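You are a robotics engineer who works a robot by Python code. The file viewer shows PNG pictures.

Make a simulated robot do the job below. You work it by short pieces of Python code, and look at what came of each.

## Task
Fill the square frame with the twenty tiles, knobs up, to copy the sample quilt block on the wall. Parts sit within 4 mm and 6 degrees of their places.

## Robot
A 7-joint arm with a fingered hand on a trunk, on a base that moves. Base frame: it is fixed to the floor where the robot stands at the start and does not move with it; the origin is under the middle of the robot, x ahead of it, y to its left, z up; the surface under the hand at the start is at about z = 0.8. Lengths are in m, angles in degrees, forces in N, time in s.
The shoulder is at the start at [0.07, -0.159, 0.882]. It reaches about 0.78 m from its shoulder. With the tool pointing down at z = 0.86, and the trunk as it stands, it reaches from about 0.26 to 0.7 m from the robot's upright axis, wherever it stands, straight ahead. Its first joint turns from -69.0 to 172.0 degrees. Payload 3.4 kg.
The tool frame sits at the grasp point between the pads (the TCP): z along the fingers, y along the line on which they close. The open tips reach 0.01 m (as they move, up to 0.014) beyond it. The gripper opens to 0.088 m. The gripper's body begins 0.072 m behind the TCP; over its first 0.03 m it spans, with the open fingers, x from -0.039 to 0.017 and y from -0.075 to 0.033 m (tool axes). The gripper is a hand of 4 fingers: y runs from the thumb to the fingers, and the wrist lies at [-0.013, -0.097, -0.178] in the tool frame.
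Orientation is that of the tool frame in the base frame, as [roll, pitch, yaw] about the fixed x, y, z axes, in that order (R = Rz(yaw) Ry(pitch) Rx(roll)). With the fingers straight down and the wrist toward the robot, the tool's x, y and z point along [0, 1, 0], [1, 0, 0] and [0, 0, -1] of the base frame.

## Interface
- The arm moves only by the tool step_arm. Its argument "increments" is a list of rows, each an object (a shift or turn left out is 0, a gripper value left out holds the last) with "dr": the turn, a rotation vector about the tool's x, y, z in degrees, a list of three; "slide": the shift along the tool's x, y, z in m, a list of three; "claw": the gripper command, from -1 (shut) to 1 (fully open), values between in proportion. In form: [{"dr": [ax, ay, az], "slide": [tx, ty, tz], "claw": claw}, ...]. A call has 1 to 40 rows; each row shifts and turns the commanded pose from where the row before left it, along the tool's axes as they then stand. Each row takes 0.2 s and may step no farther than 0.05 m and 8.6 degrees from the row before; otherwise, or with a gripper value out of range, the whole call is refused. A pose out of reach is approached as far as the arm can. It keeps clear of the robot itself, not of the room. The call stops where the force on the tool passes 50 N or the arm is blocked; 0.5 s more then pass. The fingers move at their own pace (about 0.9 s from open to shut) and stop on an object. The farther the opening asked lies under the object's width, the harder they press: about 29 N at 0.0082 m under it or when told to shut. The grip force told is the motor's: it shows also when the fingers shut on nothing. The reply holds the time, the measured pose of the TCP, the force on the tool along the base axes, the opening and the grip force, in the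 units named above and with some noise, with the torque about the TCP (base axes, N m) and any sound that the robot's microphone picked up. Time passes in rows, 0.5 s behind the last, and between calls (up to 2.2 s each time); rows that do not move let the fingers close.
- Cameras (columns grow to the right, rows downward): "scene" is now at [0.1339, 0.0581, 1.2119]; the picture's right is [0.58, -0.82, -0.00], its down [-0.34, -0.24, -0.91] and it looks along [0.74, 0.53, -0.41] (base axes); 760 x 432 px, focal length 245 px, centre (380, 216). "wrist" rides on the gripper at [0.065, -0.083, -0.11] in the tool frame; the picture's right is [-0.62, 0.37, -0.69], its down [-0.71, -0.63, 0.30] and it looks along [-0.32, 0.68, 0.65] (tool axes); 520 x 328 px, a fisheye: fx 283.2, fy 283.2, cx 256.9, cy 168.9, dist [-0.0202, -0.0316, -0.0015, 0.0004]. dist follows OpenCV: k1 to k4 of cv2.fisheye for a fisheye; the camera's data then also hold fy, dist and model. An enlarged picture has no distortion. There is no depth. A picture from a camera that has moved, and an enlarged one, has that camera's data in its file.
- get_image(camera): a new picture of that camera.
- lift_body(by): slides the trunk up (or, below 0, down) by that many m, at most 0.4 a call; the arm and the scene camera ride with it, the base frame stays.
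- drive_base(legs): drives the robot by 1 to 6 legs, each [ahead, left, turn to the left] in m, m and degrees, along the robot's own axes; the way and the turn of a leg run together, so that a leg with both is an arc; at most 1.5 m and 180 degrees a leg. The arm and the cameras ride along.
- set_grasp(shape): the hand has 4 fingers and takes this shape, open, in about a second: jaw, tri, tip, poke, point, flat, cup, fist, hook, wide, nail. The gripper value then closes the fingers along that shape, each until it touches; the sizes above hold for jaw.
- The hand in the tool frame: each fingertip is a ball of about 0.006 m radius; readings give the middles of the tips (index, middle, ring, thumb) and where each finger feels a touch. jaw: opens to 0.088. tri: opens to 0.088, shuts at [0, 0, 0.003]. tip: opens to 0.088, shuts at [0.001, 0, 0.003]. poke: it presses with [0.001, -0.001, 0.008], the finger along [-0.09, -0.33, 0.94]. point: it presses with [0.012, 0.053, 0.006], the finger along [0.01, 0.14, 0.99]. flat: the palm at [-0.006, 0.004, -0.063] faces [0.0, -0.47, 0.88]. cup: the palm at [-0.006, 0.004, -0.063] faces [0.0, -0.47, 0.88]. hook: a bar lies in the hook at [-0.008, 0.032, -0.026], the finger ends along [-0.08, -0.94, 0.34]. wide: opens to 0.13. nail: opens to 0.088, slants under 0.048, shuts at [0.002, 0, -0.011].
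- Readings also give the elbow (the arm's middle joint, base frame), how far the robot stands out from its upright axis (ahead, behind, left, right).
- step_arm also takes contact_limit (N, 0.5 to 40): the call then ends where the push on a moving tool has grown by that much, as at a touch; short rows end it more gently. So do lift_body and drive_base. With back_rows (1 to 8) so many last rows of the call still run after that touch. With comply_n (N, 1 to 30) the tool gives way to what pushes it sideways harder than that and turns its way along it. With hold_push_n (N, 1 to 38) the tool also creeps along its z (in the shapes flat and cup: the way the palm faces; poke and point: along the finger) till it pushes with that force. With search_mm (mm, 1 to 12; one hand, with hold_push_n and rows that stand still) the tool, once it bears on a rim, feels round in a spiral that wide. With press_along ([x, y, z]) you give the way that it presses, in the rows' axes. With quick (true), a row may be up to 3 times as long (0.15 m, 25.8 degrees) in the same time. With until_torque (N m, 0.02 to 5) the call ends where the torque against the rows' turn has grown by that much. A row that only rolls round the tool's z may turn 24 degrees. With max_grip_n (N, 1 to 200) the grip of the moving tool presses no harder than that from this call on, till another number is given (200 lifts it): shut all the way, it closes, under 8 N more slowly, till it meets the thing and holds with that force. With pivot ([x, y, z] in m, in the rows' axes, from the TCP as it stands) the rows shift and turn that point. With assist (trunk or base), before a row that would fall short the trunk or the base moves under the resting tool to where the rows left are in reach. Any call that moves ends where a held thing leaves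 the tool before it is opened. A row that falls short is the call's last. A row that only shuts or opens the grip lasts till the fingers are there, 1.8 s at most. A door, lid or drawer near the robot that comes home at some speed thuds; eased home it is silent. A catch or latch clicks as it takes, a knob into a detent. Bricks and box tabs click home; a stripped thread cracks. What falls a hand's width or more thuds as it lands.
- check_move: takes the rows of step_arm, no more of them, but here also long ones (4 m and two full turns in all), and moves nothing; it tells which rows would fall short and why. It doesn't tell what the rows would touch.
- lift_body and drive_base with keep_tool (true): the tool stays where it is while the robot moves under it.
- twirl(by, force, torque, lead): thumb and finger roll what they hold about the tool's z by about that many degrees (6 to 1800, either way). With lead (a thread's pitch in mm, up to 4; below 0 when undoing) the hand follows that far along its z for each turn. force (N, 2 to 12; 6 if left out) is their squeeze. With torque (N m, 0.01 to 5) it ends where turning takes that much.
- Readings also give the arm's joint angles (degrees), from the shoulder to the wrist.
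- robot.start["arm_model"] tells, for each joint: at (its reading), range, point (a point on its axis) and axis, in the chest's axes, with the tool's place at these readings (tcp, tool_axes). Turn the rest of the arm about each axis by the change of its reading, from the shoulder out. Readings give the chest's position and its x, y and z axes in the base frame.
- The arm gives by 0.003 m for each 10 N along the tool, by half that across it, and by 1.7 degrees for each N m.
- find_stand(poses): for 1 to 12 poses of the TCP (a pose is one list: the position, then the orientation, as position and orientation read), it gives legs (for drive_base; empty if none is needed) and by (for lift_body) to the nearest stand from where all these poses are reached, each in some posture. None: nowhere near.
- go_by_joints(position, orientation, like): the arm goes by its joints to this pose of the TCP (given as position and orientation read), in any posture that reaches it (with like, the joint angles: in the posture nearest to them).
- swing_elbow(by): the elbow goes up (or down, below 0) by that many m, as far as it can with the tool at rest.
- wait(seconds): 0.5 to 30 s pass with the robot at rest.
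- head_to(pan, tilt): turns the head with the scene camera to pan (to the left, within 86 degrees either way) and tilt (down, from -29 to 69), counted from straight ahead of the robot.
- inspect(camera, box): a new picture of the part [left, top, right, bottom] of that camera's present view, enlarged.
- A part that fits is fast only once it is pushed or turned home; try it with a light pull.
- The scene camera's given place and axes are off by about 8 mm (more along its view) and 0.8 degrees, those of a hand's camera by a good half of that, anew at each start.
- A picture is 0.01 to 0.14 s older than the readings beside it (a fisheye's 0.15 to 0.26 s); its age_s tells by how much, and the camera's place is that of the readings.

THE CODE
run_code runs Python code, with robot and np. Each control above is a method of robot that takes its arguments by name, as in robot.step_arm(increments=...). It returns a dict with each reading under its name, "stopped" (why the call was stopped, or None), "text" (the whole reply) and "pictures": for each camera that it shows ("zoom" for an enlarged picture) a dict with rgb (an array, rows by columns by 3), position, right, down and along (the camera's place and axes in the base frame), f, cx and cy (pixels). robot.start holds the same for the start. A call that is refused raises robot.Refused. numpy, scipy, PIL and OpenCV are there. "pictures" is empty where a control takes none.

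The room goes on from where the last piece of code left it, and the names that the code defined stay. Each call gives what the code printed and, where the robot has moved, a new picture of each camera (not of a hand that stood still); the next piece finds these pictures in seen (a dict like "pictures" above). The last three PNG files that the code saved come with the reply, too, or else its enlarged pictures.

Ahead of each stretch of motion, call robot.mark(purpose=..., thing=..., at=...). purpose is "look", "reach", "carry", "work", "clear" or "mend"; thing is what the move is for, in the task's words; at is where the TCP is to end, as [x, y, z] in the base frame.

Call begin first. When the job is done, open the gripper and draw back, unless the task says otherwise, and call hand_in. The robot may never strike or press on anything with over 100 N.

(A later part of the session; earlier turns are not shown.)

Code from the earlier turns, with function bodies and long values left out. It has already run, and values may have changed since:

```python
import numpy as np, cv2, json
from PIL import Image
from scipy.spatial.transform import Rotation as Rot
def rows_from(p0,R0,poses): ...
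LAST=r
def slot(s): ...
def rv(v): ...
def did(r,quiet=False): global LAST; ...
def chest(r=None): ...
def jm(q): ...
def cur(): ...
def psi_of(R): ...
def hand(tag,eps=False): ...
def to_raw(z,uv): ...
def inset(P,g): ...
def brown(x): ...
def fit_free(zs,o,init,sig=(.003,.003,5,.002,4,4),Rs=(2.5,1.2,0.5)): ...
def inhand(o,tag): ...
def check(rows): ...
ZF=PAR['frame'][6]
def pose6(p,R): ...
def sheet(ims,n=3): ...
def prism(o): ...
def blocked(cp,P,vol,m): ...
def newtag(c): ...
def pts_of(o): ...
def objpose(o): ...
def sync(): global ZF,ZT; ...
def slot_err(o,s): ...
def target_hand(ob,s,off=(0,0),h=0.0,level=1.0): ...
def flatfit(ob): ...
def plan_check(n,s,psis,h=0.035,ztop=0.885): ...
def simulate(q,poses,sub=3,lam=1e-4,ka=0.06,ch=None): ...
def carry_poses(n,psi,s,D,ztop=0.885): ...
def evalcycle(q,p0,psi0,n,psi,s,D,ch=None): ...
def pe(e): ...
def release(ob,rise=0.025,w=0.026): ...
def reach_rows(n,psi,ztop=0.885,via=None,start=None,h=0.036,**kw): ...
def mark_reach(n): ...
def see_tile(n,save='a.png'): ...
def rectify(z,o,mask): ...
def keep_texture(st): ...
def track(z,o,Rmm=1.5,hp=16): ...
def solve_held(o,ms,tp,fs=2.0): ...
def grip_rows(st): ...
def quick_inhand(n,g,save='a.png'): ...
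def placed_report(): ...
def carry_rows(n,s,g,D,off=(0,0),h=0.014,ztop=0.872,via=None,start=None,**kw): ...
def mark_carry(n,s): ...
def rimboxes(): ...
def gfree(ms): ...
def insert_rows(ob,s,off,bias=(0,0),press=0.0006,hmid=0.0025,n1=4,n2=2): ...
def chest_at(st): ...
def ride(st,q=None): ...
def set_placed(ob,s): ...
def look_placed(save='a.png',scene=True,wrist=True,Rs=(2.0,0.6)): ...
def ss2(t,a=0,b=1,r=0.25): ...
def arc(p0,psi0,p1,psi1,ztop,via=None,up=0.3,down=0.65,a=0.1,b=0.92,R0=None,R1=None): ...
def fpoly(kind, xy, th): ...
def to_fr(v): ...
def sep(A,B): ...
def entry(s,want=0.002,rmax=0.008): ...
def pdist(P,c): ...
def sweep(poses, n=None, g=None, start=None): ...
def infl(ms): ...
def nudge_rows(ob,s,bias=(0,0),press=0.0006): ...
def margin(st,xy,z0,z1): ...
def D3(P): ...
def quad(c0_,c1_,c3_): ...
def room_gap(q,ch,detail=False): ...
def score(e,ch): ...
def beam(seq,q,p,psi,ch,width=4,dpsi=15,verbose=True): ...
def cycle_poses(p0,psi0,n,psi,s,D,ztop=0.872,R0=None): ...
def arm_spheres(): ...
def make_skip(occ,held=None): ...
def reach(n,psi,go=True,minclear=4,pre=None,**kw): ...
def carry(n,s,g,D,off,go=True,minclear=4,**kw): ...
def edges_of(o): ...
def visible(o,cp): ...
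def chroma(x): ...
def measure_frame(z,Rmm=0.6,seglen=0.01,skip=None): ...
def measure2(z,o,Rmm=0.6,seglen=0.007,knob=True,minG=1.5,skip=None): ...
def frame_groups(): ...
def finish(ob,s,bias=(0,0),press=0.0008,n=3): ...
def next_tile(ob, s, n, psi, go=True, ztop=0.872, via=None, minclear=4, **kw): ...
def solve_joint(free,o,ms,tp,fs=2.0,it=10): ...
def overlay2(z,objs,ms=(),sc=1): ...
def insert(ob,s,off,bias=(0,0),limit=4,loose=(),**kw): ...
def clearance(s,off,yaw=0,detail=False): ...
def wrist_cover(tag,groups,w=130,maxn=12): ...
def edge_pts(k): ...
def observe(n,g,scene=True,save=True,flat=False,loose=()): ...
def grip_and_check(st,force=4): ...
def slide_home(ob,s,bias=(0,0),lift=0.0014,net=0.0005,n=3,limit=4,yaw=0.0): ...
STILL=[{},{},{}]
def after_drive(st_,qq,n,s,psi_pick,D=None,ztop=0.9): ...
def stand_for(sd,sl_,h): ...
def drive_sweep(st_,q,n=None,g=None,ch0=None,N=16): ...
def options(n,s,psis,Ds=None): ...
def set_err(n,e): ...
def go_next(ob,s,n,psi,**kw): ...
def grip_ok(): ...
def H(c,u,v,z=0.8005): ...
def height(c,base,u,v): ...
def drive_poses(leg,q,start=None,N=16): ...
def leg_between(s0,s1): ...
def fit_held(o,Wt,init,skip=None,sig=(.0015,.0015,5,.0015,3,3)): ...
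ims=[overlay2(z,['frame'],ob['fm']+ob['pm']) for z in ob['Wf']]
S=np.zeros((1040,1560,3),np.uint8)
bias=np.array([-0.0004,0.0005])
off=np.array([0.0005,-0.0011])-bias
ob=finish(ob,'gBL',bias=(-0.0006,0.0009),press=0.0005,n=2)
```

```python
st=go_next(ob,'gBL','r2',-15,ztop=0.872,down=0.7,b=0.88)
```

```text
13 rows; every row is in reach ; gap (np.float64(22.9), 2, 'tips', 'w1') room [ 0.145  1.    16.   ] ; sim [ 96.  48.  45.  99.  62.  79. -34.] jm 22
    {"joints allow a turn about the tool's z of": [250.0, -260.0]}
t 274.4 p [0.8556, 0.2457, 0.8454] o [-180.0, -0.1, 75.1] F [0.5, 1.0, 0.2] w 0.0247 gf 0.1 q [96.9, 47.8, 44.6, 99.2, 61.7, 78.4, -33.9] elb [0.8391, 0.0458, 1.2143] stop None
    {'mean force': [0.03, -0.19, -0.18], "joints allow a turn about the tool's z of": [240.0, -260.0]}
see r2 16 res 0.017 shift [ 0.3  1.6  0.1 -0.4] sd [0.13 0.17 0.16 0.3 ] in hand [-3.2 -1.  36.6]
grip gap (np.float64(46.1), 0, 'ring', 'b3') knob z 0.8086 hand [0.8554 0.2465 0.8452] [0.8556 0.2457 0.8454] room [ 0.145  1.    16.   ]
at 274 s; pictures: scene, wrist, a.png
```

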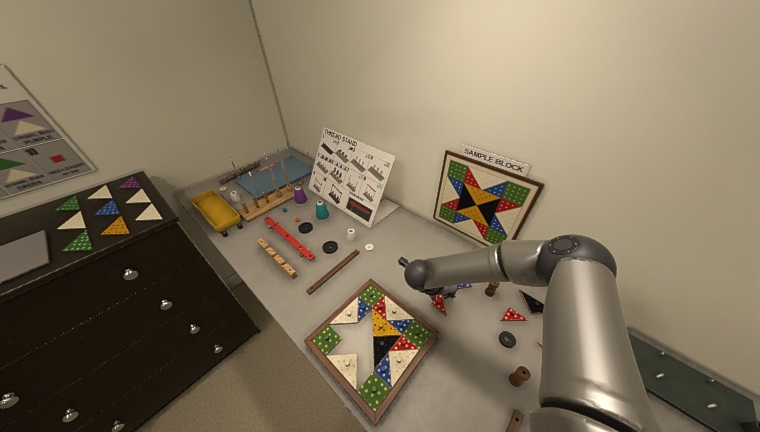

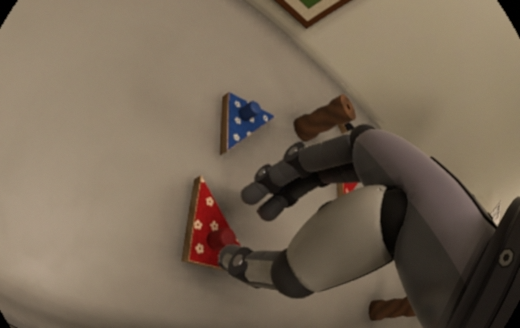

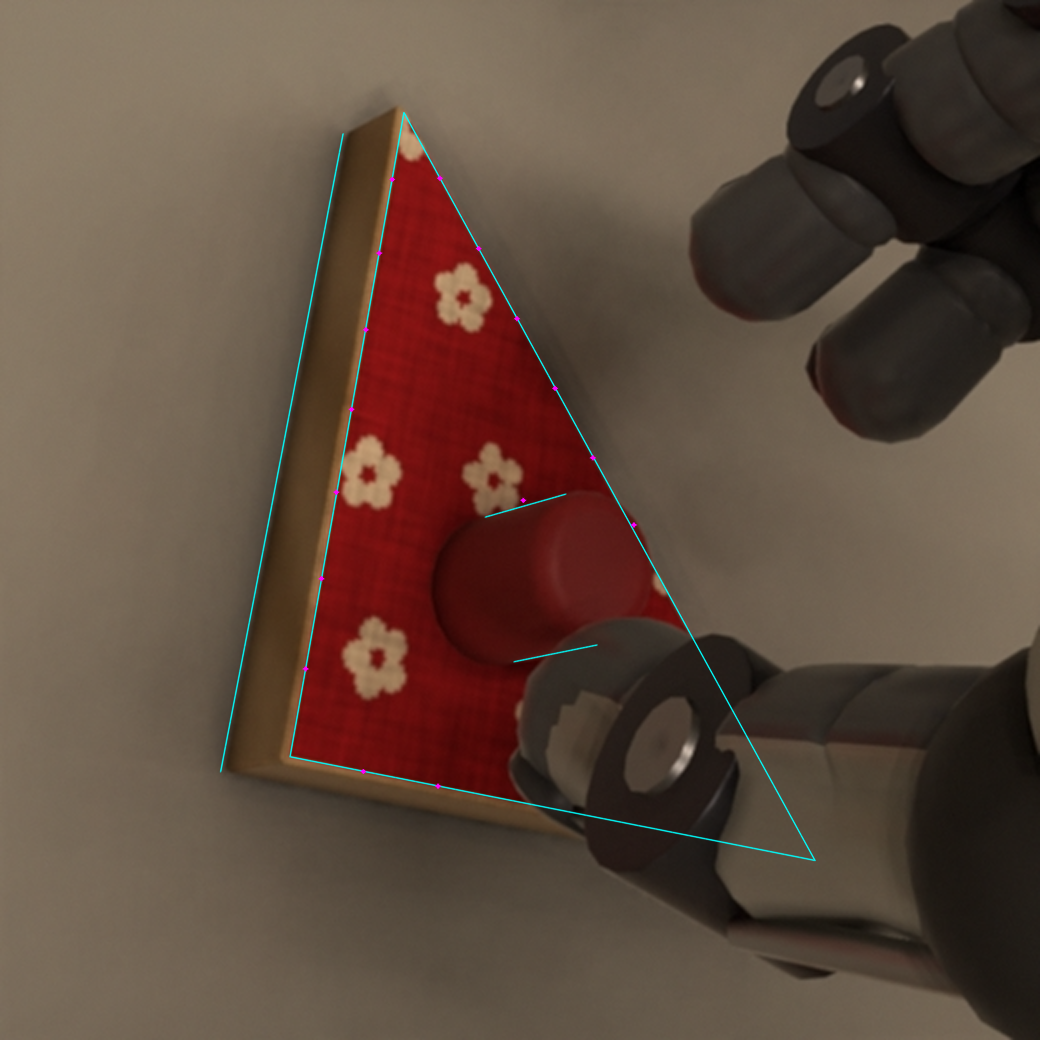

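```python
lp=look_placed(save=None,scene=True,wrist=False)
g=grip_and_check(st)
off=entry('rL',0.0025)
if grip_ok(): ob=carry('r2','rL',g,91,off,ztop=0.876,up=0.22,down=0.75,b=0.88,a=0.1)
```

```text
rR[0.9, -1.1, 0.0] bL[-0.6, -0.7, -0.2] wR[-0.2, -0.0, 0.2] gTR[-0.2, -0.2, -0.4] gTL[-0.2, -0.1, 0.4] wT[0.4, -0.6, -0.0] bT[-0.4, 0.1, -0.3] rT[0.4, -1.6, 1.1] yT[0.9, -2.0, -0.4] wL[-0.9, 0.1, -0.4] gBR[-0.8, -0.8, -0.0] bR[-1.0, -0.8, 0.5] wB[-0.9, -0.3, -0.1] kR[-1.3, -0.8, -0.4] gBL[-1.2, 0.8, -0.4]
   pts 0 77 {'rR': 59, 'bL': 62, 'wR': 33, 'gTR': 30, 'gTL': 42, 'wT': 52, 'bT': 33, 'rT': 62, 'yT': 67, 'wL': 73, 'gBR': 25, 'bR': 45, 'wB': 44, 'kR': 69, 'gBL': 53}
t 277.0 p [0.8512, 0.2462, 0.8214] o [-180.0, -0.1, 75.1] F [0.8, 0.0, -0.2] w 0.0019 gf 3.9 q [93.4, 45.4, 44.2, 96.4, 60.9, 76.0, -32.0] elb [0.8325, 0.057, 1.2003] stop None
    {'mean force': [0.03, -0.01, 0.48], 'touch': [[0.0035, 0.0038, 0.004], [-0.0057, 0.0052, 0.0045], None, [0.0003, -0.0057, 0.0029]], "joints allow a turn about the tool's z of": [240.0, -260.0]}
in hand [-1.7 -0.3 12.7] turn vs expected [ 0.4 -0.3  0.1] pts 10 5 res 0.13 sd [0.34 0.36 0.39 0.58 0.63 0.59]
entry rL [ 0.5 -4. ] {'bL': 3.3, 'wL': 2.8, 'gBL': 2.5} home {'wall': 1.6, 'bL': 1.6, 'wL': 0.3, 'gBL': 2.0}
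20 rows; every row is in reach ; gap (np.float64(9.3), 18, 'tips', 'w1') room [ 0.146  1.    16.   ] ; sim [ 98.  22.  45. 113.  32.  55. -65.] jm 34
t 281.8 p [0.5812, 0.3371, 0.8489] o [-179.9, -0.4, 165.8] F [0.2, -1.0, 0.3] w 0.0018 gf 3.7 q [97.4, 23.0, 45.3, 113.8, 31.7, 55.9, -65.3] elb [0.7663, 0.1438, 1.2228] stop None
    {'mean force': [0.11, 0.24, -0.22], 'touch': [[0.0033, 0.0024, 0.0042], [-0.0045, 0.0049, 0.0037], None, [0.0, -0.0062, 0.0028]], "joints allow a turn about the tool's z of": [300.0, -220.0]}
obs r2@w148 frame 11 31 laid 284 unseen ['bL', 'bT', 'rT', 'wL'] e [-0.2 -0.1  1. ] | tile 11 6 0 res 0.3 shift [ 0.1  0.  -0.1 -0.2  0.1 -0.1] sd [0.35 0.3  0.33 0.54 0.48 0.7 ]
   in hand [-1.5 -0.6 13. ] turned [1.6 0.3 1.5]
slot error [ 0.51 -7.16 -1.68 15.4  -2.08  0.64]
rR[0.8, -1.1, 0.1] bL[-0.6, -0.7, -0.2] wR[-0.2, 0.0, 0.2] gTR[-0.2, 0.0, -0.4] gTL[0.1, 0.0, 0.3] wT[0.6, -0.6, -0.0] bT[-0.4, 0.1, -0.3] rT[0.4, -1.6, 1.1] yT[1.3, 1.1, -0.5] wL[-0.9, 0.1, -0.4] gBR[-0.7, -0.9, 0.0] bR[-1.0, -0.9, 0.6] wB[-0.9, -0.1, 0.0] kR[-1.3, -0.8, -0.4] gBL[-0.9, 0.8, -0.1]
at 282 s; pictures: scene, wrist, a.png
```

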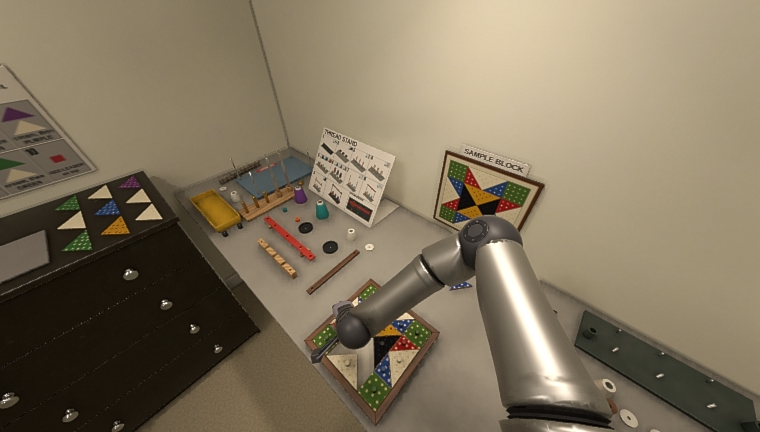

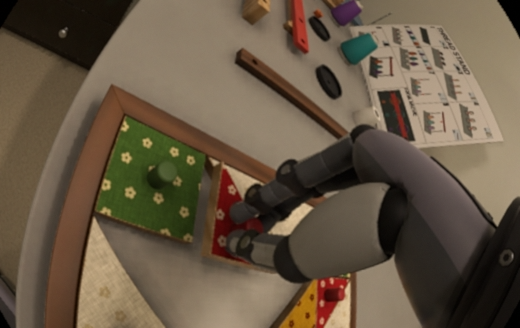

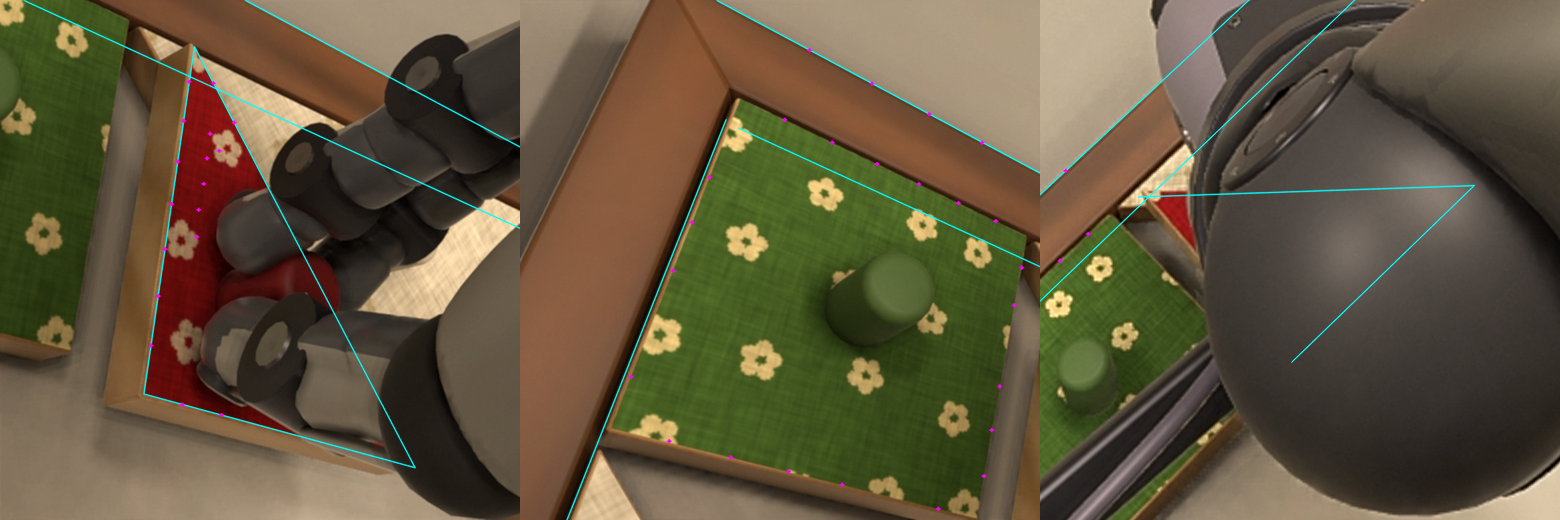

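```python
set_err('y1',(0.7,0.2,-0.2))
bias=np.array([-0.0011,0.0010]); off=np.array([0.0004,-0.0042])-bias
ob=insert(ob,'rL',off,bias=bias,n1=4,n2=3,limit=4,hmid=0.0035)
```

```text
entry {'bL': 3.5, 'wL': 3.0, 'gBL': 2.3} home {'wall': 0.6, 'bL': 3.1, 'wL': 0.4, 'gBL': 0.7}
t 284.0 p [0.5779, 0.345, 0.8345] o [177.8, 0.2, 167.8] F [1.9, -0.5, 2.0] w 0.0022 gf 3.7 q [94.5, 21.2, 44.5, 110.9, 26.5, 55.6, -63.7] elb [0.7592, 0.151, 1.2093] stop None
    {'mean force': [0.79, -1.17, 1.28], 'touch': [[0.0041, 0.0022, 0.0038], [-0.0048, 0.0053, 0.0028], None, [0.0004, -0.007, 0.0025]], "joints allow a turn about the tool's z of": [320.0, -210.0]}
obs r2@w150 frame 10 34 laid 283 unseen ['bL', 'wT', 'bT', 'wL'] e [ 0.1 -0.8  1.1] | tile 11 6 0 res 0.3 shift [ 0.1  0.1 -0.  -0.1  0.1 -0.1] sd [0.33 0.32 0.34 0.52 0.5  0.72]
   in hand [-1.7 -0.7 12.7] turned [0.1 0.4 0.3]
slot error (free fit) [-0.3   1.31 -0.06 -0.03  0.12  0.02]
rR[0.7, -1.2, 0.2] bL[-0.5, -0.4, -0.1] wR[-0.2, 0.0, 0.3] gTR[-0.0, 0.1, -0.4] gTL[0.1, -0.0, 0.2] wT[0.6, -0.6, -0.0] bT[-0.4, 0.1, -0.3] rT[0.0, -1.6, 1.4] yT[1.1, 1.2, -0.4] wL[-0.9, 0.1, -0.4] gBR[-0.6, -0.9, 0.1] bR[-0.9, -0.9, 0.6] wB[-0.8, -0.0, 0.0] kR[-1.3, -0.8, -0.4] gBL[-0.9, 0.8, -0.1]
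at 284 s; pictures: scene, wrist, a.png
```

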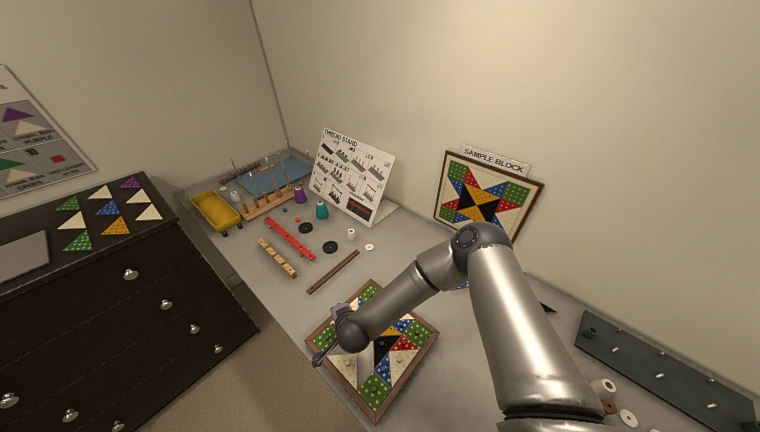

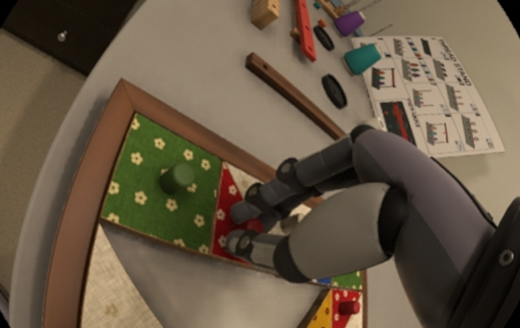

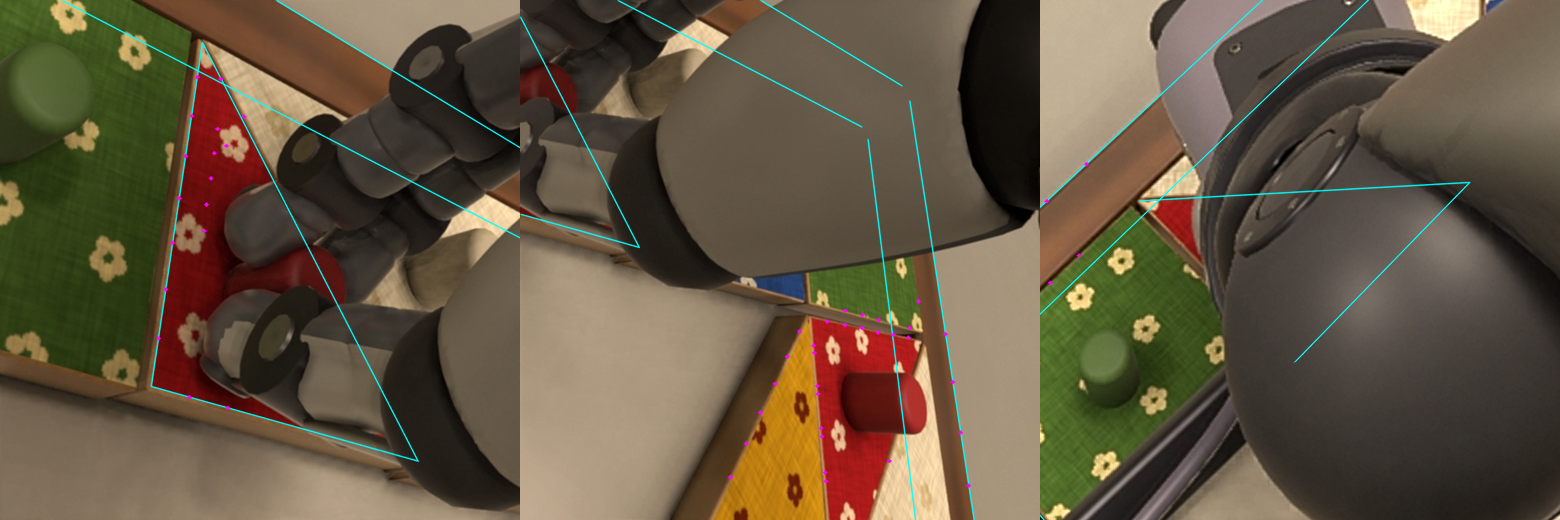

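```python
options('b3','bB',range(-40,95,15))
options('r3','rB',range(-40,125,15))
```

```text
6.6 gap 142 body 201 step 12 ['18.9', '0', 'ring', 'spool1'] b3 bB psi -40 D -6 jm 17 19 q4 [ 62. 116.] err 0 trav 459 [86, 42, 49, 62, 79, 76, -42] [83, 0, 60, 74, 98, 96, 8]
6.3 gap 135 body 201 step 10 ['10.9', '0', 'ring', 'spool1'] b3 bB psi -25 D -6 jm 18 20 q4 [ 72. 117.] err 0 trav 441 [90, 45, 45, 72, 71, 69, -47] [85, 0, 58, 80, 90, 95, 1]
5.8 gap 129 body 201 step 8 ['11.9', '0', 'ring', 'spool1'] b3 bB psi -10 D -6 jm 19 21 q4 [ 79. 117.] err 0 trav 432 [94, 49, 40, 79, 62, 62, -52] [86, 1, 57, 87, 82, 94, -7]
5.3 gap 125 body 201 step 7 ['22.8', '0', 'ring', 'spool1'] b3 bB psi 5 D -6 jm 21 23 q4 [ 85. 117.] err 0 trav 434 [97, 52, 36, 85, 54, 53, -58] [86, 3, 56, 93, 73, 92, -14]
4.7 gap 123 body 182 step 7 ['30.6', '0', 'palm', 'spool1'] b3 bB psi 20 D -6 jm 24 25 q4 [ 88. 118.] err 0 trav 454 [100, 56, 31, 88, 45, 44, -64] [88, 5, 55, 100, 64, 90, -22]
5.0 gap 123 body 166 step 8 ['33.4', '0', 'palm', 'spool1'] b3 bB psi 35 D -6 jm 28 29 q4 [ 89. 119.] err 0 trav 502 [103, 58, 28, 89, 38, 33, -72] [89, 8, 53, 106, 55, 86, -30]
5.7 gap 126 body 155 step 8 ['30.0', '0', 'palm', 'spool1'] b3 bB psi 50 D -6 jm 33 34 q4 [ 87. 123.] err 0 trav 566 [105, 61, 25, 87, 33, 21, -81] [90, 12, 51, 111, 45, 81, -40]
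6.1 gap 127 body 151 step 9 ['21.6', '0', 'ring', 'spool1'] b3 bB psi 65 D -6 jm 40 40 q4 [ 84. 125.] err 0 trav 611 [106, 61, 21, 84, 32, 7, -92] [91, 17, 49, 115, 36, 74, -50]
6.2 gap 131 body 153 step 10 ['10.8', '0', 'ring', 'spool1'] b3 bB psi 80 D -6 jm 44 44 q4 [ 78. 125.] err 0 trav 623 [105, 58, 18, 78, 29, -8, -98] [92, 21, 47, 118, 28, 65, -60]
6.2 gap 105 body 175 step 14 ['28.2', '0', 'palm', 'spool1'] r3 rB psi -40 D -87 jm 24 42 q4 [ 90. 126.] err 0 trav 606 [101, 70, 33, 90, 64, 70, -38] [85, 29, 60, 94, 122, 68, 66]
6.4 gap 96 body 172 step 15 ['21.3', '0', 'fingers', 'disc'] r3 rB psi -25 D -87 jm 25 41 q4 [ 92. 127.] err 0 trav 641 [107, 74, 27, 95, 53, 65, -45] [85, 24, 60, 92, 119, 74, 57]
7.2 gap 76 body 163 step 17 ['16.0', '0', 'fingers', 'disc'] r3 rB psi -10 D -87 jm 26 35 q4 [ 91. 128.] err 0 trav 717 [115, 79, 19, 99, 42, 58, -54] [85, 20, 59, 91, 116, 80, 49]
8.7 gap 39 body 154 step 26 ['16.6', '0', 'fingers', 'disc'] r3 rB psi 5 D -87 jm 27 29 q4 [ 92. 128.] err 2 trav 865 [141, 93, 0, 102, 32, 55, -73] [86, 16, 58, 92, 112, 84, 40]
204.6 gap -31 body 81 step 27 ['18.7', '0', 'fingers', 'disc'] r3 rB psi 20 D -87 jm 4 4 q4 [102. 142.] err 172 trav 738 [139, 112, 16, 102, 28, 51, -106] [166, 127, -27, 141, 39, 109, 9]
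164.8 gap -53 body 90 step 40 ['15.5', '0', 'fingers', 'disc'] r3 rB psi 35 D -87 jm 0 0 q4 [100. 130.] err 125 trav 842 [147, 131, 25, 100, 35, 51, -147] [169, 147, -36, 128, 9, 109, -16]
17.6 gap 101 body 126 step 27 ['14.8', '0', 'fingers', 'disc'] r3 rB psi 50 D -87 jm 0 8 q4 [ 96. 133.] err 1 trav 1076 [162, 79, -37, 96, 3, 10, -70] [84, 12, 59, 100, 88, 95, 17]
27.1 gap 99 body 111 step 54 ['15.9', '0', 'ring', 'spool1'] r3 rB psi 65 D -87 jm 0 5 q4 [ 90. 136.] err 6 trav 1318 [165, 81, -40, 90, 26, -3, -106] [83, 12, 59, 105, 80, 97, 9]
90.6 gap 97 body 126 step 65 ['19.6', '0', 'ring', 'spool1'] r3 rB psi 80 D -87 jm 0 0 q4 [ 83. 137.] err 69 trav 1254 [153, 81, -28, 83, 9, -17, -100] [127, -16, 6, 113, 164, 23, -70]
38.1 gap 88 body 98 step 86 ['17.6', '0', 'ring', 'spool1'] r3 rB psi 95 D -87 jm 2 15 q4 [ 75. 140.] err 15 trav 1499 [136, 84, -8, 75, -4, -31, -101] [82, 15, 57, 116, 60, 100, -9]
134.0 gap -33 body 35 step 41 ['9.9', '0', 'ring', 'spool1'] r3 rB psi 110 D -87 jm 1 3 q4 [ 66. 143.] err 93 trav 1293 [110, 78, 11, 66, 4, -45, -116] [167, 136, -45, 141, -18, 95, -80]
at 284 s; pictures: none, as the robot has not moved
```

```python
q=np.array(LAST['joint angles']); p,R=cur(); ch=chest(); ps=psi_of(R)
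for sq in ([('b3','bB'),('r3','rB'),('k1','kL'),('y2','yB')],[('b3','bB'),('k1','kL'),('r3','rB'),('y2','yB')]):
    b=beam(sq,q,p,ps,ch,width=3,dpsi=15)
```

```text
total 24.5
  4.8 gap 123 body 170 step 8 b3 bB psi 30 D -6 jm 26 28 q4 [ 89. 118.] err 0 trav 483 [102, 58, 29, 89, 40, 37, -69] [88, 7, 54, 104, 58, 87, -28]
  6.0 gap 106 body 170 step 14 r3 rB psi -45 D -87 jm 24 41 q4 [ 87. 122.] err 0 trav 578 [99, 69, 35, 87, 67, 71, -36] [85, 30, 60, 95, 123, 65, 69]
  6.6 gap 34 body 197 step 17 k1 kL psi -60 D 92 jm 23 36 q4 [ 58. 119.] err 0 trav 622 [87, 63, 43, 58, 84, 69, -48] [92, 21, 49, 109, 48, 79, -38]
  7.2 gap 68 body 192 step 14 y2 yB psi -120 D 25 jm 18 29 q4 [ 68. 121.] err 0 trav 618 [92, 81, 40, 68, 105, 83, -9] [84, 16, 60, 77, 117, 86, 37]
total 23.5
  4.8 gap 123 body 170 step 8 b3 bB psi 30 D -6 jm 26 28 q4 [ 89. 118.] err 0 trav 483 [102, 58, 29, 89, 40, 37, -69] [88, 7, 54, 104, 58, 87, -28]
  5.7 gap 34 body 170 step 16 k1 kL psi -60 D 92 jm 25 37 q4 [ 58. 121.] err 0 trav 571 [88, 63, 40, 58, 86, 68, -48] [93, 20, 48, 109, 49, 78, -37]
  5.5 gap 107 body 197 step 14 r3 rB psi -45 D -87 jm 24 41 q4 [ 87. 120.] err 0 trav 537 [100, 69, 34, 87, 67, 71, -36] [85, 30, 59, 95, 123, 65, 69]
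  7.4 gap 67 body 207 step 12 y2 yB psi -135 D 25 jm 20 31 q4 [ 61. 111.] err 0 trav 662 [89, 78, 40, 61, 117, 84, -5] [85, 19, 59, 77, 123, 81, 46]
at 284 s; pictures: none, as the robot has not moved
```

```python
st=go_next(ob,'rL','b3',30,ztop=0.874,down=0.72,b=0.88)
```

```text
15 rows; every row is in reach ; gap (np.float64(9.3), 0, 'tips', 'w1') room [0.124 2.    4.   ] ; sim [108.  60.  27.  92.  43.  39. -73.] jm 44
    {"joints allow a turn about the tool's z of": [300.0, -220.0]}
t 290.0 p [0.9584, 0.2498, 0.8448] o [-179.8, -0.1, 120.0] F [-0.4, -1.1, -1.1] w 0.024 gf 0.1 q [107.9, 60.0, 27.4, 92.9, 42.7, 39.2, -73.1] elb [0.8598, -0.0131, 1.2315] stop None
    {'mean force': [0.3, 0.11, 0.18], "joints allow a turn about the tool's z of": [110.0, -120.0]}
see b3 18 res 0.015 shift [ 0.4 -0.2  0.4  1.4] sd [0.18 0.05 0.12 0.28] in hand [-0.9  1.2 35.6]
grip gap (np.float64(32.8), 0, 'palm', 'spool1') knob z 0.8103 hand [0.9587 0.249  0.8459] [0.9584 0.2498 0.8448] room [0.126 2.    4.   ]
at 290 s; pictures: scene, wrist, a.png
```

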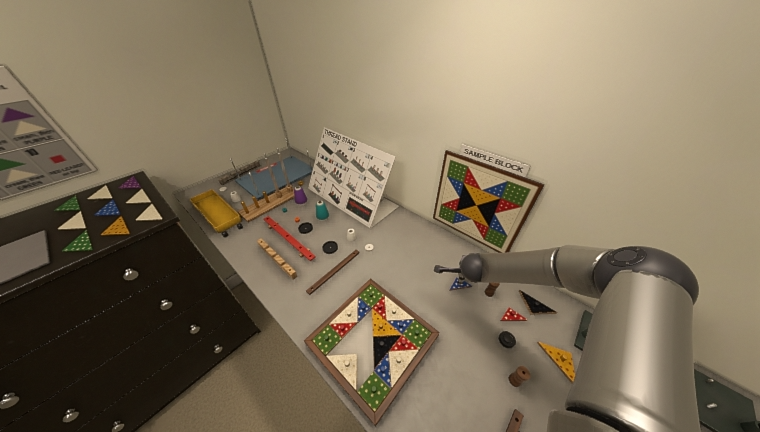

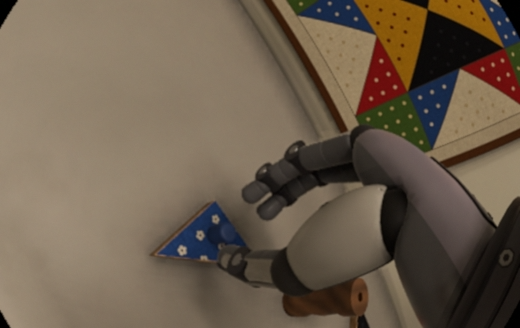

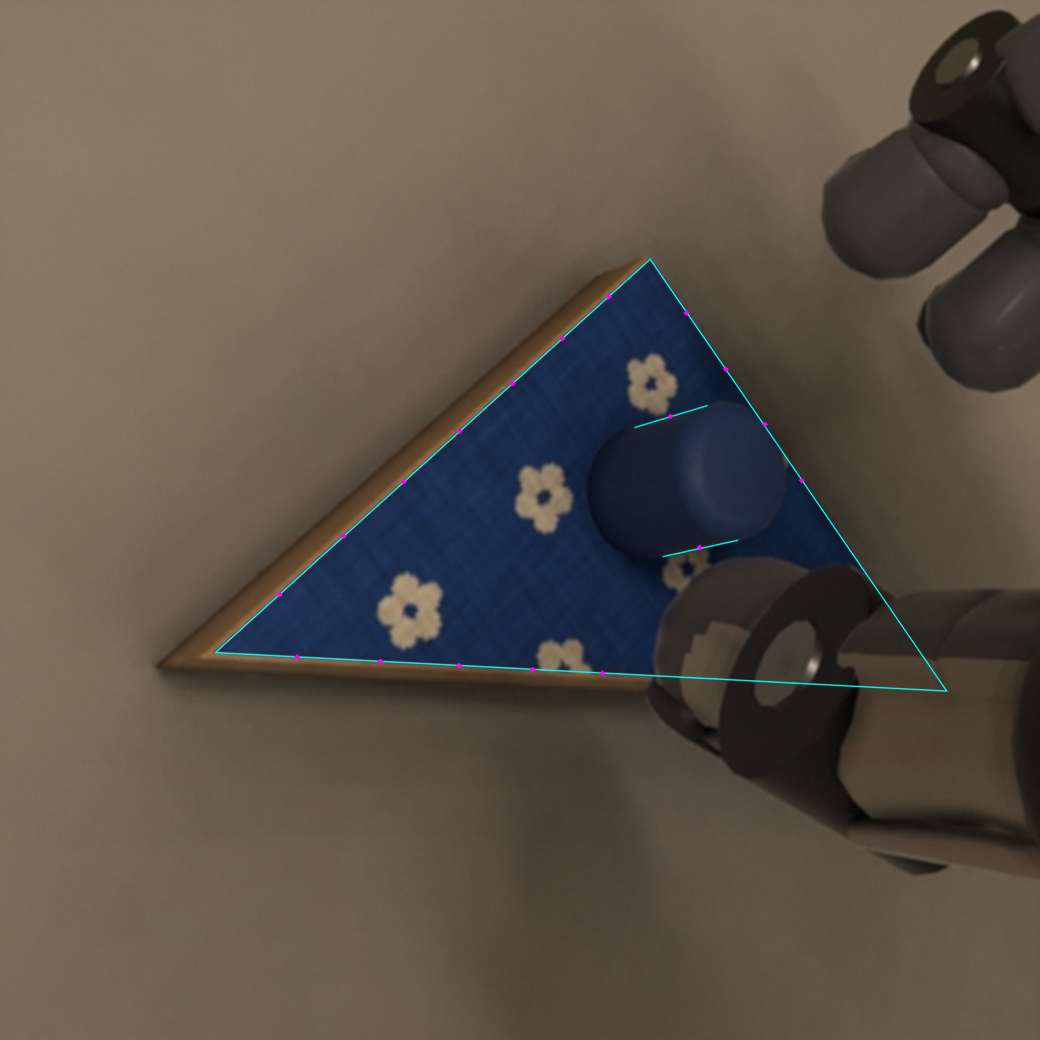

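```python
g=grip_and_check(st)
off=entry('bB',0.0025)
if grip_ok(): ob=carry('b3','bB',g,-6,off,ztop=0.876,up=0.22,down=0.76,b=0.86,a=0.08)
```

```text
t 292.8 p [0.9573, 0.2509, 0.8205] o [-179.9, -0.1, 120.0] F [0.3, -0.5, -0.4] w 0.0043 gf 3.2 q [102.3, 57.3, 28.8, 89.3, 40.1, 37.1, -68.7] elb [0.8584, -0.0002, 1.2211] stop None
    {'mean force': [-0.09, 0.18, 0.07], 'touch': [[0.0034, 0.0034, 0.003], [-0.0055, 0.0063, 0.0047], None, [-0.0011, -0.0038, 0.0029]], "joints allow a turn about the tool's z of": [100.0, -110.0]}
in hand [-3.   0.8 12. ] turn vs expected [1.4 0.5 9.7] pts 9 14 res 0.19 sd [0.27 0.05 0.11 0.31 0.47 0.33]
entry bB [ 2.5 -1. ] {'wB': 2.7, 'gBL': 2.7, 'rL': 3.3} home {'wall': 1.6, 'wB': 1.6, 'gBL': 1.7, 'rL': 2.3}
17 rows; every row is in reach ; gap (np.float64(10.0), 15, 'tips', 'r2') room [0.126 2.    4.   ] ; sim [ 92.   9.  53. 109.  54.  85. -33.] jm 29
t 296.9 p [0.5555, 0.3088, 0.8472] o [-179.9, 0.0, 123.2] F [0.0, 0.5, 0.3] w 0.0038 gf 4.3 q [91.0, 9.5, 52.8, 108.7, 53.9, 84.7, -33.2] elb [0.7112, 0.1809, 1.2017] stop None
    {'mean force': [0.25, 0.19, -0.34], 'touch': [[0.0029, 0.0025, 0.0029], [-0.0056, 0.0069, 0.0042], None, [-0.0023, -0.0033, 0.0023]], "joints allow a turn about the tool's z of": [250.0, -280.0]}
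obs b3@w154 frame 53 0 laid 172 unseen ['gTR', 'wT', 'bT', 'rT', 'yT', 'gBR'] e [-0.3  0.9 -0.8] | tile 9 12 0 res 0.37 shift [ 0.  -0.1  0.1  0.2  0.   0. ] sd [0.32 0.13 0.15 0.35 0.45 0.36]
   in hand [-2.6  0.6 11.9] turned [ 2.2  3.3 -7.3]
slot error [ 3.66  0.28  7.24 14.14  0.68  5.03]
rR[0.7, -0.9, 0.1] bL[0.2, 0.5, -0.3] wR[-0.0, 0.3, 0.3] gTR[-0.0, 0.1, -0.4] gTL[0.2, 0.1, 0.3] wT[0.6, -0.6, -0.0] bT[-0.4, 0.1, -0.3] rT[0.0, -1.6, 1.4] yT[1.1, 1.2, -0.4] wL[-0.7, 0.2, -0.2] gBR[-0.6, -0.9, 0.1] bR[-1.3, -1.1, 0.6] wB[-0.7, 0.2, -0.0] kR[-1.4, -1.5, 0.5] gBL[-0.9, 0.6, 0.1] rL[-0.4, 2.1, 0.1]
at 297 s; pictures: scene, wrist, a.png
```

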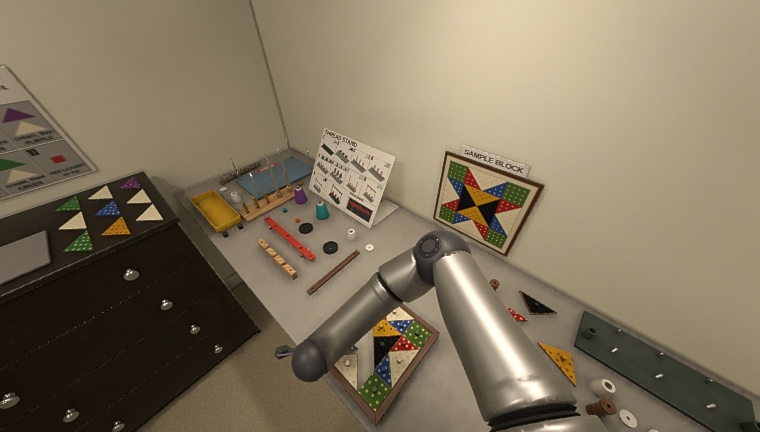

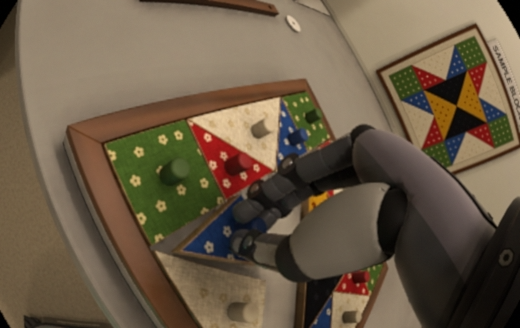

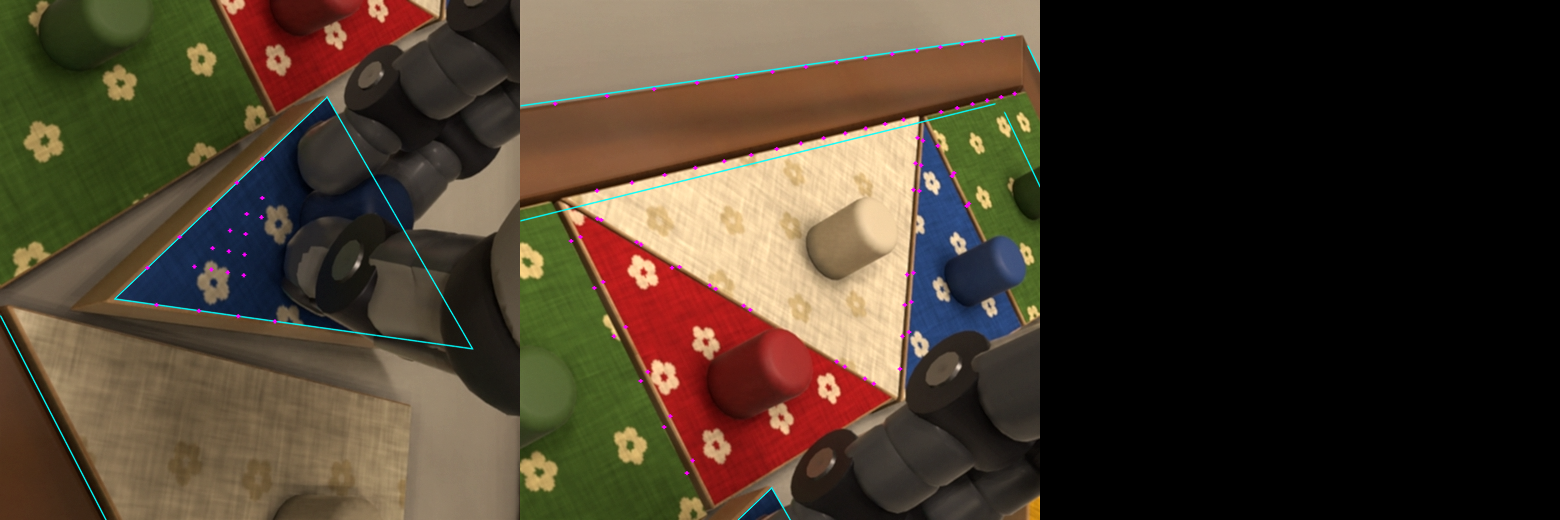

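```python
bias=np.array([-0.0011,0.0004]); off=np.array([0.0036,-0.0014])-bias
ob=insert(ob,'bB',off,bias=bias,n1=6,n2=3,limit=4,hmid=0.003)
```

```text
entry {'wB': 2.9, 'gBL': 3.0} home {'wall': 0.5, 'wB': 0.9, 'gBL': 1.2, 'rL': 2.7}
t 298.6 p [0.5533, 0.3062, 0.8432] o [176.1, 3.4, 115.9] F [0.3, -0.1, 0.1] w 0.0027 gf 4.6 q [87.5, 4.7, 54.3, 102.2, 58.5, 92.2, -30.7] elb [0.6845, 0.1898, 1.1827] stop stopped in row 6: the force on the tool changed by as much as was asked; the commanded pose now lies on the row's line, as far along as the tool got
    {'touch': [[0.0038, 0.0042, 0.0031], [-0.0059, 0.0055, 0.0028], None, [-0.0008, -0.0045, 0.003]], "joints allow a turn about the tool's z of": [240.0, -290.0], 'stopped in row 6': "the force on the tool changed by as much as was asked; the commanded pose now lies on the row's line, as far along as the tool got"}
    {'mean force': [-0.26, 0.39, 0.02], 'touch': [[0.0021, 0.0031, 0.0028], [-0.0061, 0.0069, 0.0032], None, [-0.0023, -0.004, 0.0033]]}
obs b3@w156 frame 41 0 laid 168 unseen ['rR', 'wR', 'gTR', 'wT', 'bT', 'yT', 'gBR', 'bR', 'wB', 'kR'] e [ 1.   0.5 -1.1] | tile 9 14 0 res 0.38 shift [-0.1  0.1  0.   0.2  0.   0. ] sd [0.35 0.13 0.14 0.33 0.44 0.32]
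   in hand [-2.5  1.1 12.4] turned [-1.9  1.9  7.1]
slot error (free fit) [ 3.24 -0.19 -6.93  8.76  3.08 -1.33]
rR[0.7, -0.9, 0.1] bL[-0.4, 0.1, -0.2] wR[-0.0, 0.3, 0.3] gTR[-0.0, 0.1, -0.4] gTL[0.0, 0.3, -0.2] wT[0.6, -0.6, -0.0] bT[-0.4, 0.1, -0.3] rT[1.1, -1.3, 1.0] yT[1.1, 1.2, -0.4] wL[-0.6, 0.7, -0.2] gBR[-0.6, -0.9, 0.1] bR[-1.3, -1.1, 0.6] wB[-0.7, 0.2, -0.0] kR[-1.4, -1.5, 0.5] gBL[-0.7, 0.7, -0.0] rL[-0.3, 1.5, 0.1]
at 299 s; pictures: scene, wrist, a.png
```

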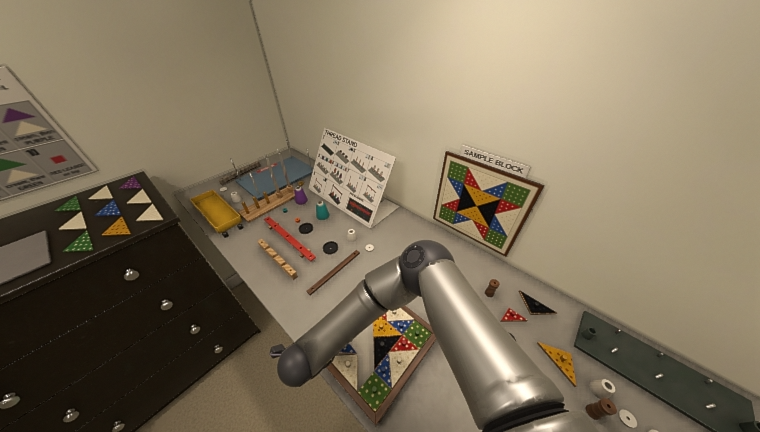

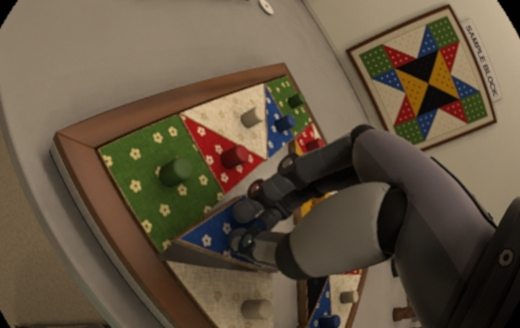

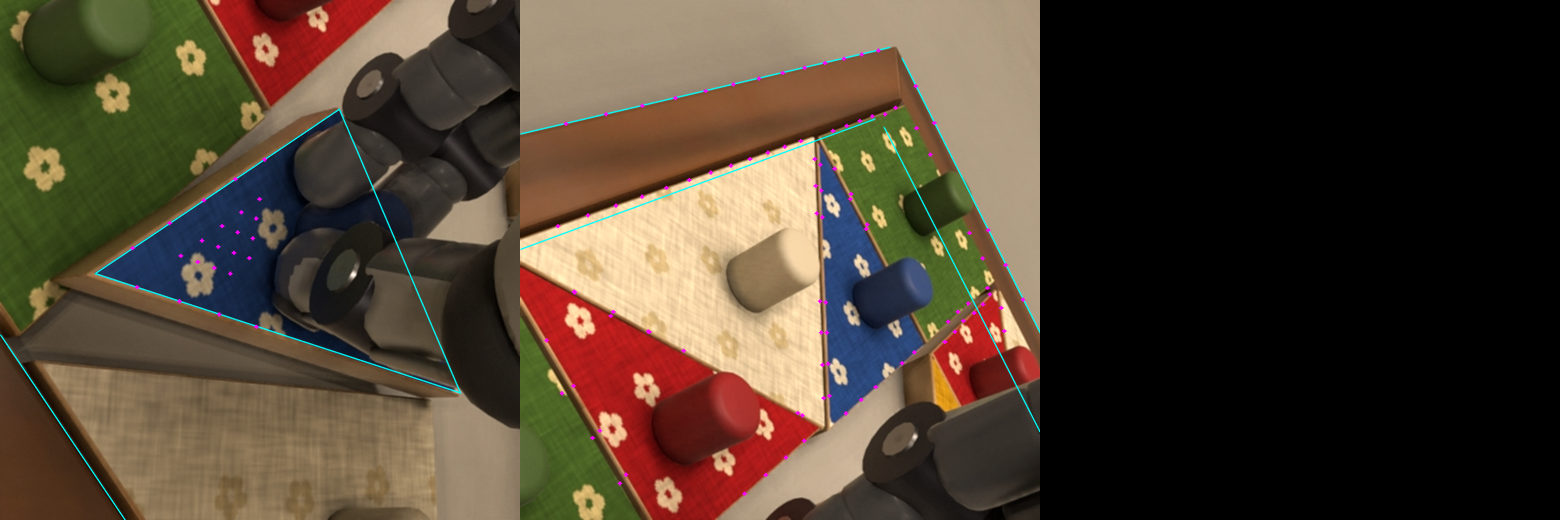

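```python
robot.mark(purpose='mend',thing='the blue tile whose tip touched its neighbour',at=[float(x) for x in np.r_[slot('bB')[:2],ZF+0.014]])
off=np.array([0.0095,-0.004]); print([clearance('bB',off,yaw=y,detail=True) for y in (-7,0,7)])
H_=hand(ob['tw'],True); pm,Rm_=target_hand(ob,'bB',off,0.002,level=0.6); w=Rot.from_matrix(Rm_@H_[1].T).as_rotvec(); print(np.degrees(w),(pm-H_[0])*1e3)
zs=[0.002,0.0025,0.002,-0.002,None]; ts_=[0.1,0.6,1,1,1]
poses=[(np.r_[H_[0][:2]+(pm[:2]-H_[0][:2])*t,pm[2] if z is None else H_[0][2]+z],rv(w*t)@H_[1]) for t,z in zip(ts_,zs)]
r=did(robot.step_arm(increments=rows_from(*H_,poses)+STILL,contact_limit=4,max_grip_n=5))
ob=observe('b3',ob['g']); print('slot error',slot_err(ob['o'],'bB')); placed_report()
```

```text
[{'wB': 1.5, 'gBL': 1.1}, {}, {'wB': 0.6}]
[-1.95595527  0.5362743   6.92766973] [ 6.74178803 -2.49600459 -6.80564195]
t 300.9 p [0.5592, 0.3039, 0.8363] o [177.3, 4.9, 122.7] F [0.9, -0.1, -0.8] w 0.0038 gf 5.1 q [88.7, 6.4, 51.9, 104.5, 55.5, 88.1, -35.2] elb [0.6945, 0.1871, 1.1876] stop None
    {'mean force': [0.19, 0.01, -0.38], 'touch': [[0.0023, 0.0031, 0.0029], [-0.0065, 0.0058, 0.0031], None, [-0.0021, -0.0037, 0.0031]], "joints allow a turn about the tool's z of": [250.0, -270.0]}
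obs b3@w158 frame 47 0 laid 205 unseen ['gTR', 'wT', 'bT', 'rT', 'yT', 'gBR', 'bR'] e [0.5 0.5 0.6] | tile 9 13 0 res 0.38 shift [ 0.1 -0.   0.  -0.1  0.1 -0.1] sd [0.34 0.12 0.15 0.31 0.46 0.38]
   in hand [-2.9  1.  11.9] turned [-2.1 -2.5 -1.2]
slot error [ 9.63 -4.61  1.04  2.32  0.34 -3.77]
rR[0.8, -0.8, 0.0] bL[-0.3, 0.2, -0.6] wR[-0.0, 0.5, 0.2] gTR[-0.0, 0.1, -0.4] gTL[0.1, 0.3, 0.0] wT[0.6, -0.6, -0.0] bT[-0.4, 0.1, -0.3] rT[1.1, -1.3, 1.0] yT[1.1, 1.2, -0.4] wL[-0.6, 0.6, -0.2] gBR[-0.6, -0.9, 0.1] bR[-1.3, -1.1, 0.6] wB[-0.8, -1.0, 0.1] kR[-1.3, -1.3, 0.5] gBL[-0.8, 1.0, -0.2] rL[-0.3, 1.5, 0.1]
at 301 s; pictures: scene, wrist, a.png
```

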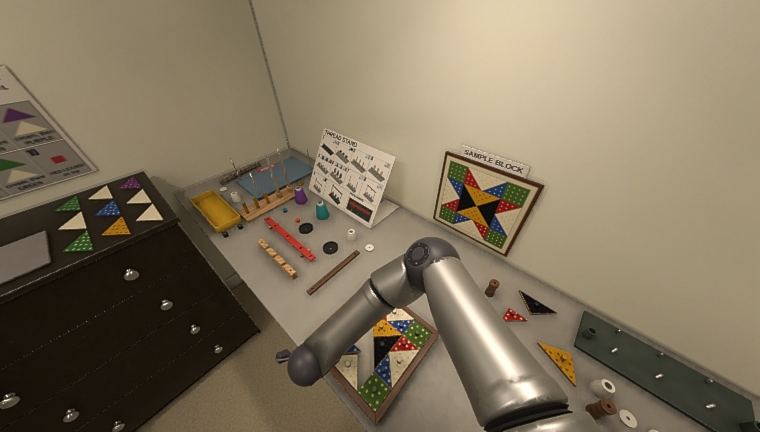

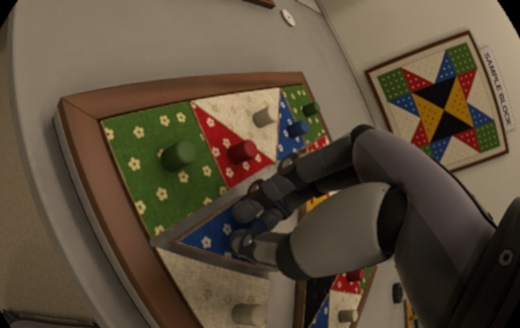

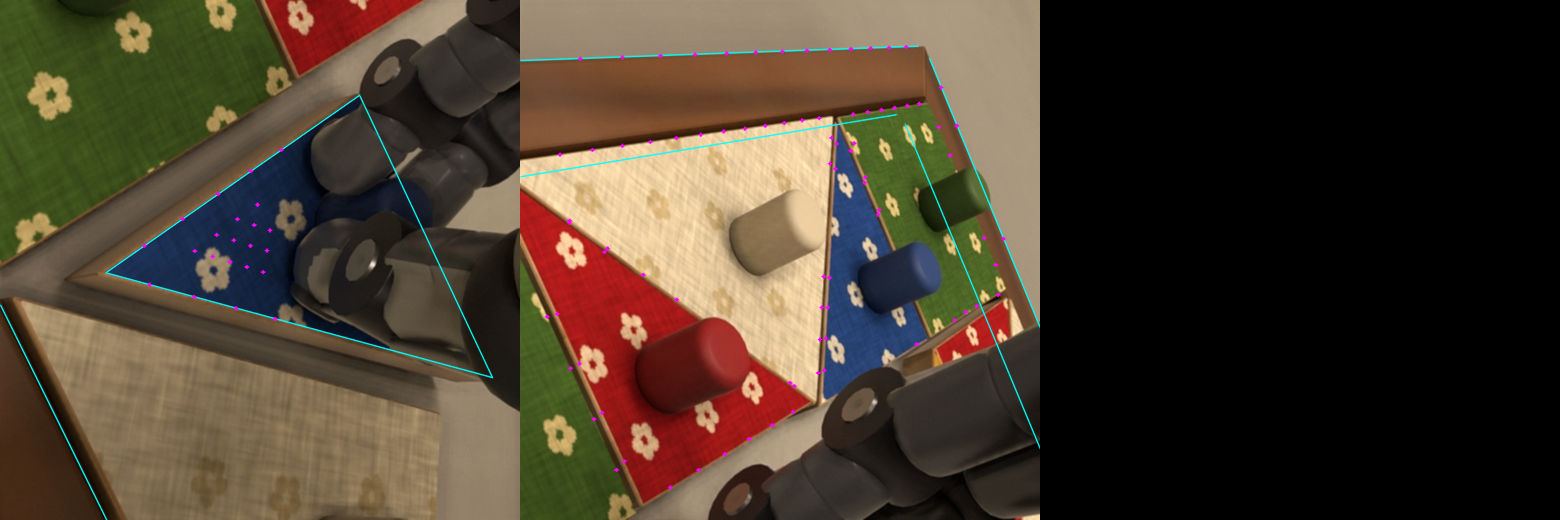

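```python
mark_carry('b3','bB')
def glide(ob,s,bias=(0,0),press=0.0005,n=4,limit=4,level=1.0,zmid=0.0008):
    H=hand(ob['tw'],True); p1,R1=target_hand(ob,s,bias,-press,level=level); w=Rot.from_matrix(R1@H[1].T).as_rotvec(); zm=min(H[0][2],p1[2]+press+zmid)
    poses=[(np.r_[H[0][:2]+(p1[:2]-H[0][:2])*t,H[0][2]+(zm-H[0][2])*t],rv(w*min(1,t*1.5))@H[1]) for t in np.arange(1,n+1)/n]+[(p1,R1)]
    r=did(robot.step_arm(increments=rows_from(*H,poses)+STILL,contact_limit=limit))
    if r['stopped']: did(robot.wait(seconds=0.5),True)
    near=[k for k,v in clearance(s,np.zeros(2),detail=True).items() if v<1.7]
    ob2=observe(ob['n'],ob['g'],loose=near); print('slot error (free fit)',slot_err(ob2['o'],s)); placed_report(); return ob2
ob=glide(ob,'bB',bias=(-0.0012,0.0003))
```

```text
t 302.7 p [0.5496, 0.3076, 0.8337] o [-179.2, 3.0, 122.1] F [0.2, 0.4, -0.5] w 0.0039 gf 4.7 q [88.1, 7.1, 53.4, 103.8, 56.3, 85.5, -35.5] elb [0.699, 0.1853, 1.1852] stop None
    {'mean force': [-0.19, -0.36, 0.18], 'touch': [[0.0024, 0.0033, 0.0033], [-0.0062, 0.0064, 0.0033], None, [-0.0026, -0.0055, 0.0031]], "joints allow a turn about the tool's z of": [250.0, -270.0]}
obs b3@w160 frame 39 0 laid 167 unseen ['gTR', 'wT', 'bT', 'rT', 'yT', 'gBR', 'wB'] e [0.3 1.  0.5] | tile 9 12 0 res 0.33 shift [ 0.1 -0.   0.  -0.1  0.1 -0. ] sd [0.33 0.13 0.15 0.34 0.49 0.4 ]
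   in hand [-3.   1.1 11.6] turned [-0.2 -0.  -0.5]
slot error (free fit) [-1.1   0.8   0.68 -0.01  0.01 -0.01]
rR[0.7, -0.7, 0.1] bL[0.1, 0.6, -0.5] wR[-0.0, 0.4, 0.2] gTR[-0.0, 0.1, -0.4] gTL[0.2, 0.3, 0.1] wT[0.6, -0.6, -0.0] bT[-0.4, 0.1, -0.3] rT[1.1, -1.3, 1.0] yT[1.1, 1.2, -0.4] wL[-0.6, 0.6, -0.2] gBR[-0.6, -0.9, 0.1] bR[-1.4, -1.0, 0.6] wB[-0.8, -1.0, 0.1] kR[-1.3, -1.2, 0.6] gBL[-0.8, 0.9, -0.1] rL[-0.3, 1.4, 0.1]
at 303 s; pictures: scene, wrist, a.png
```

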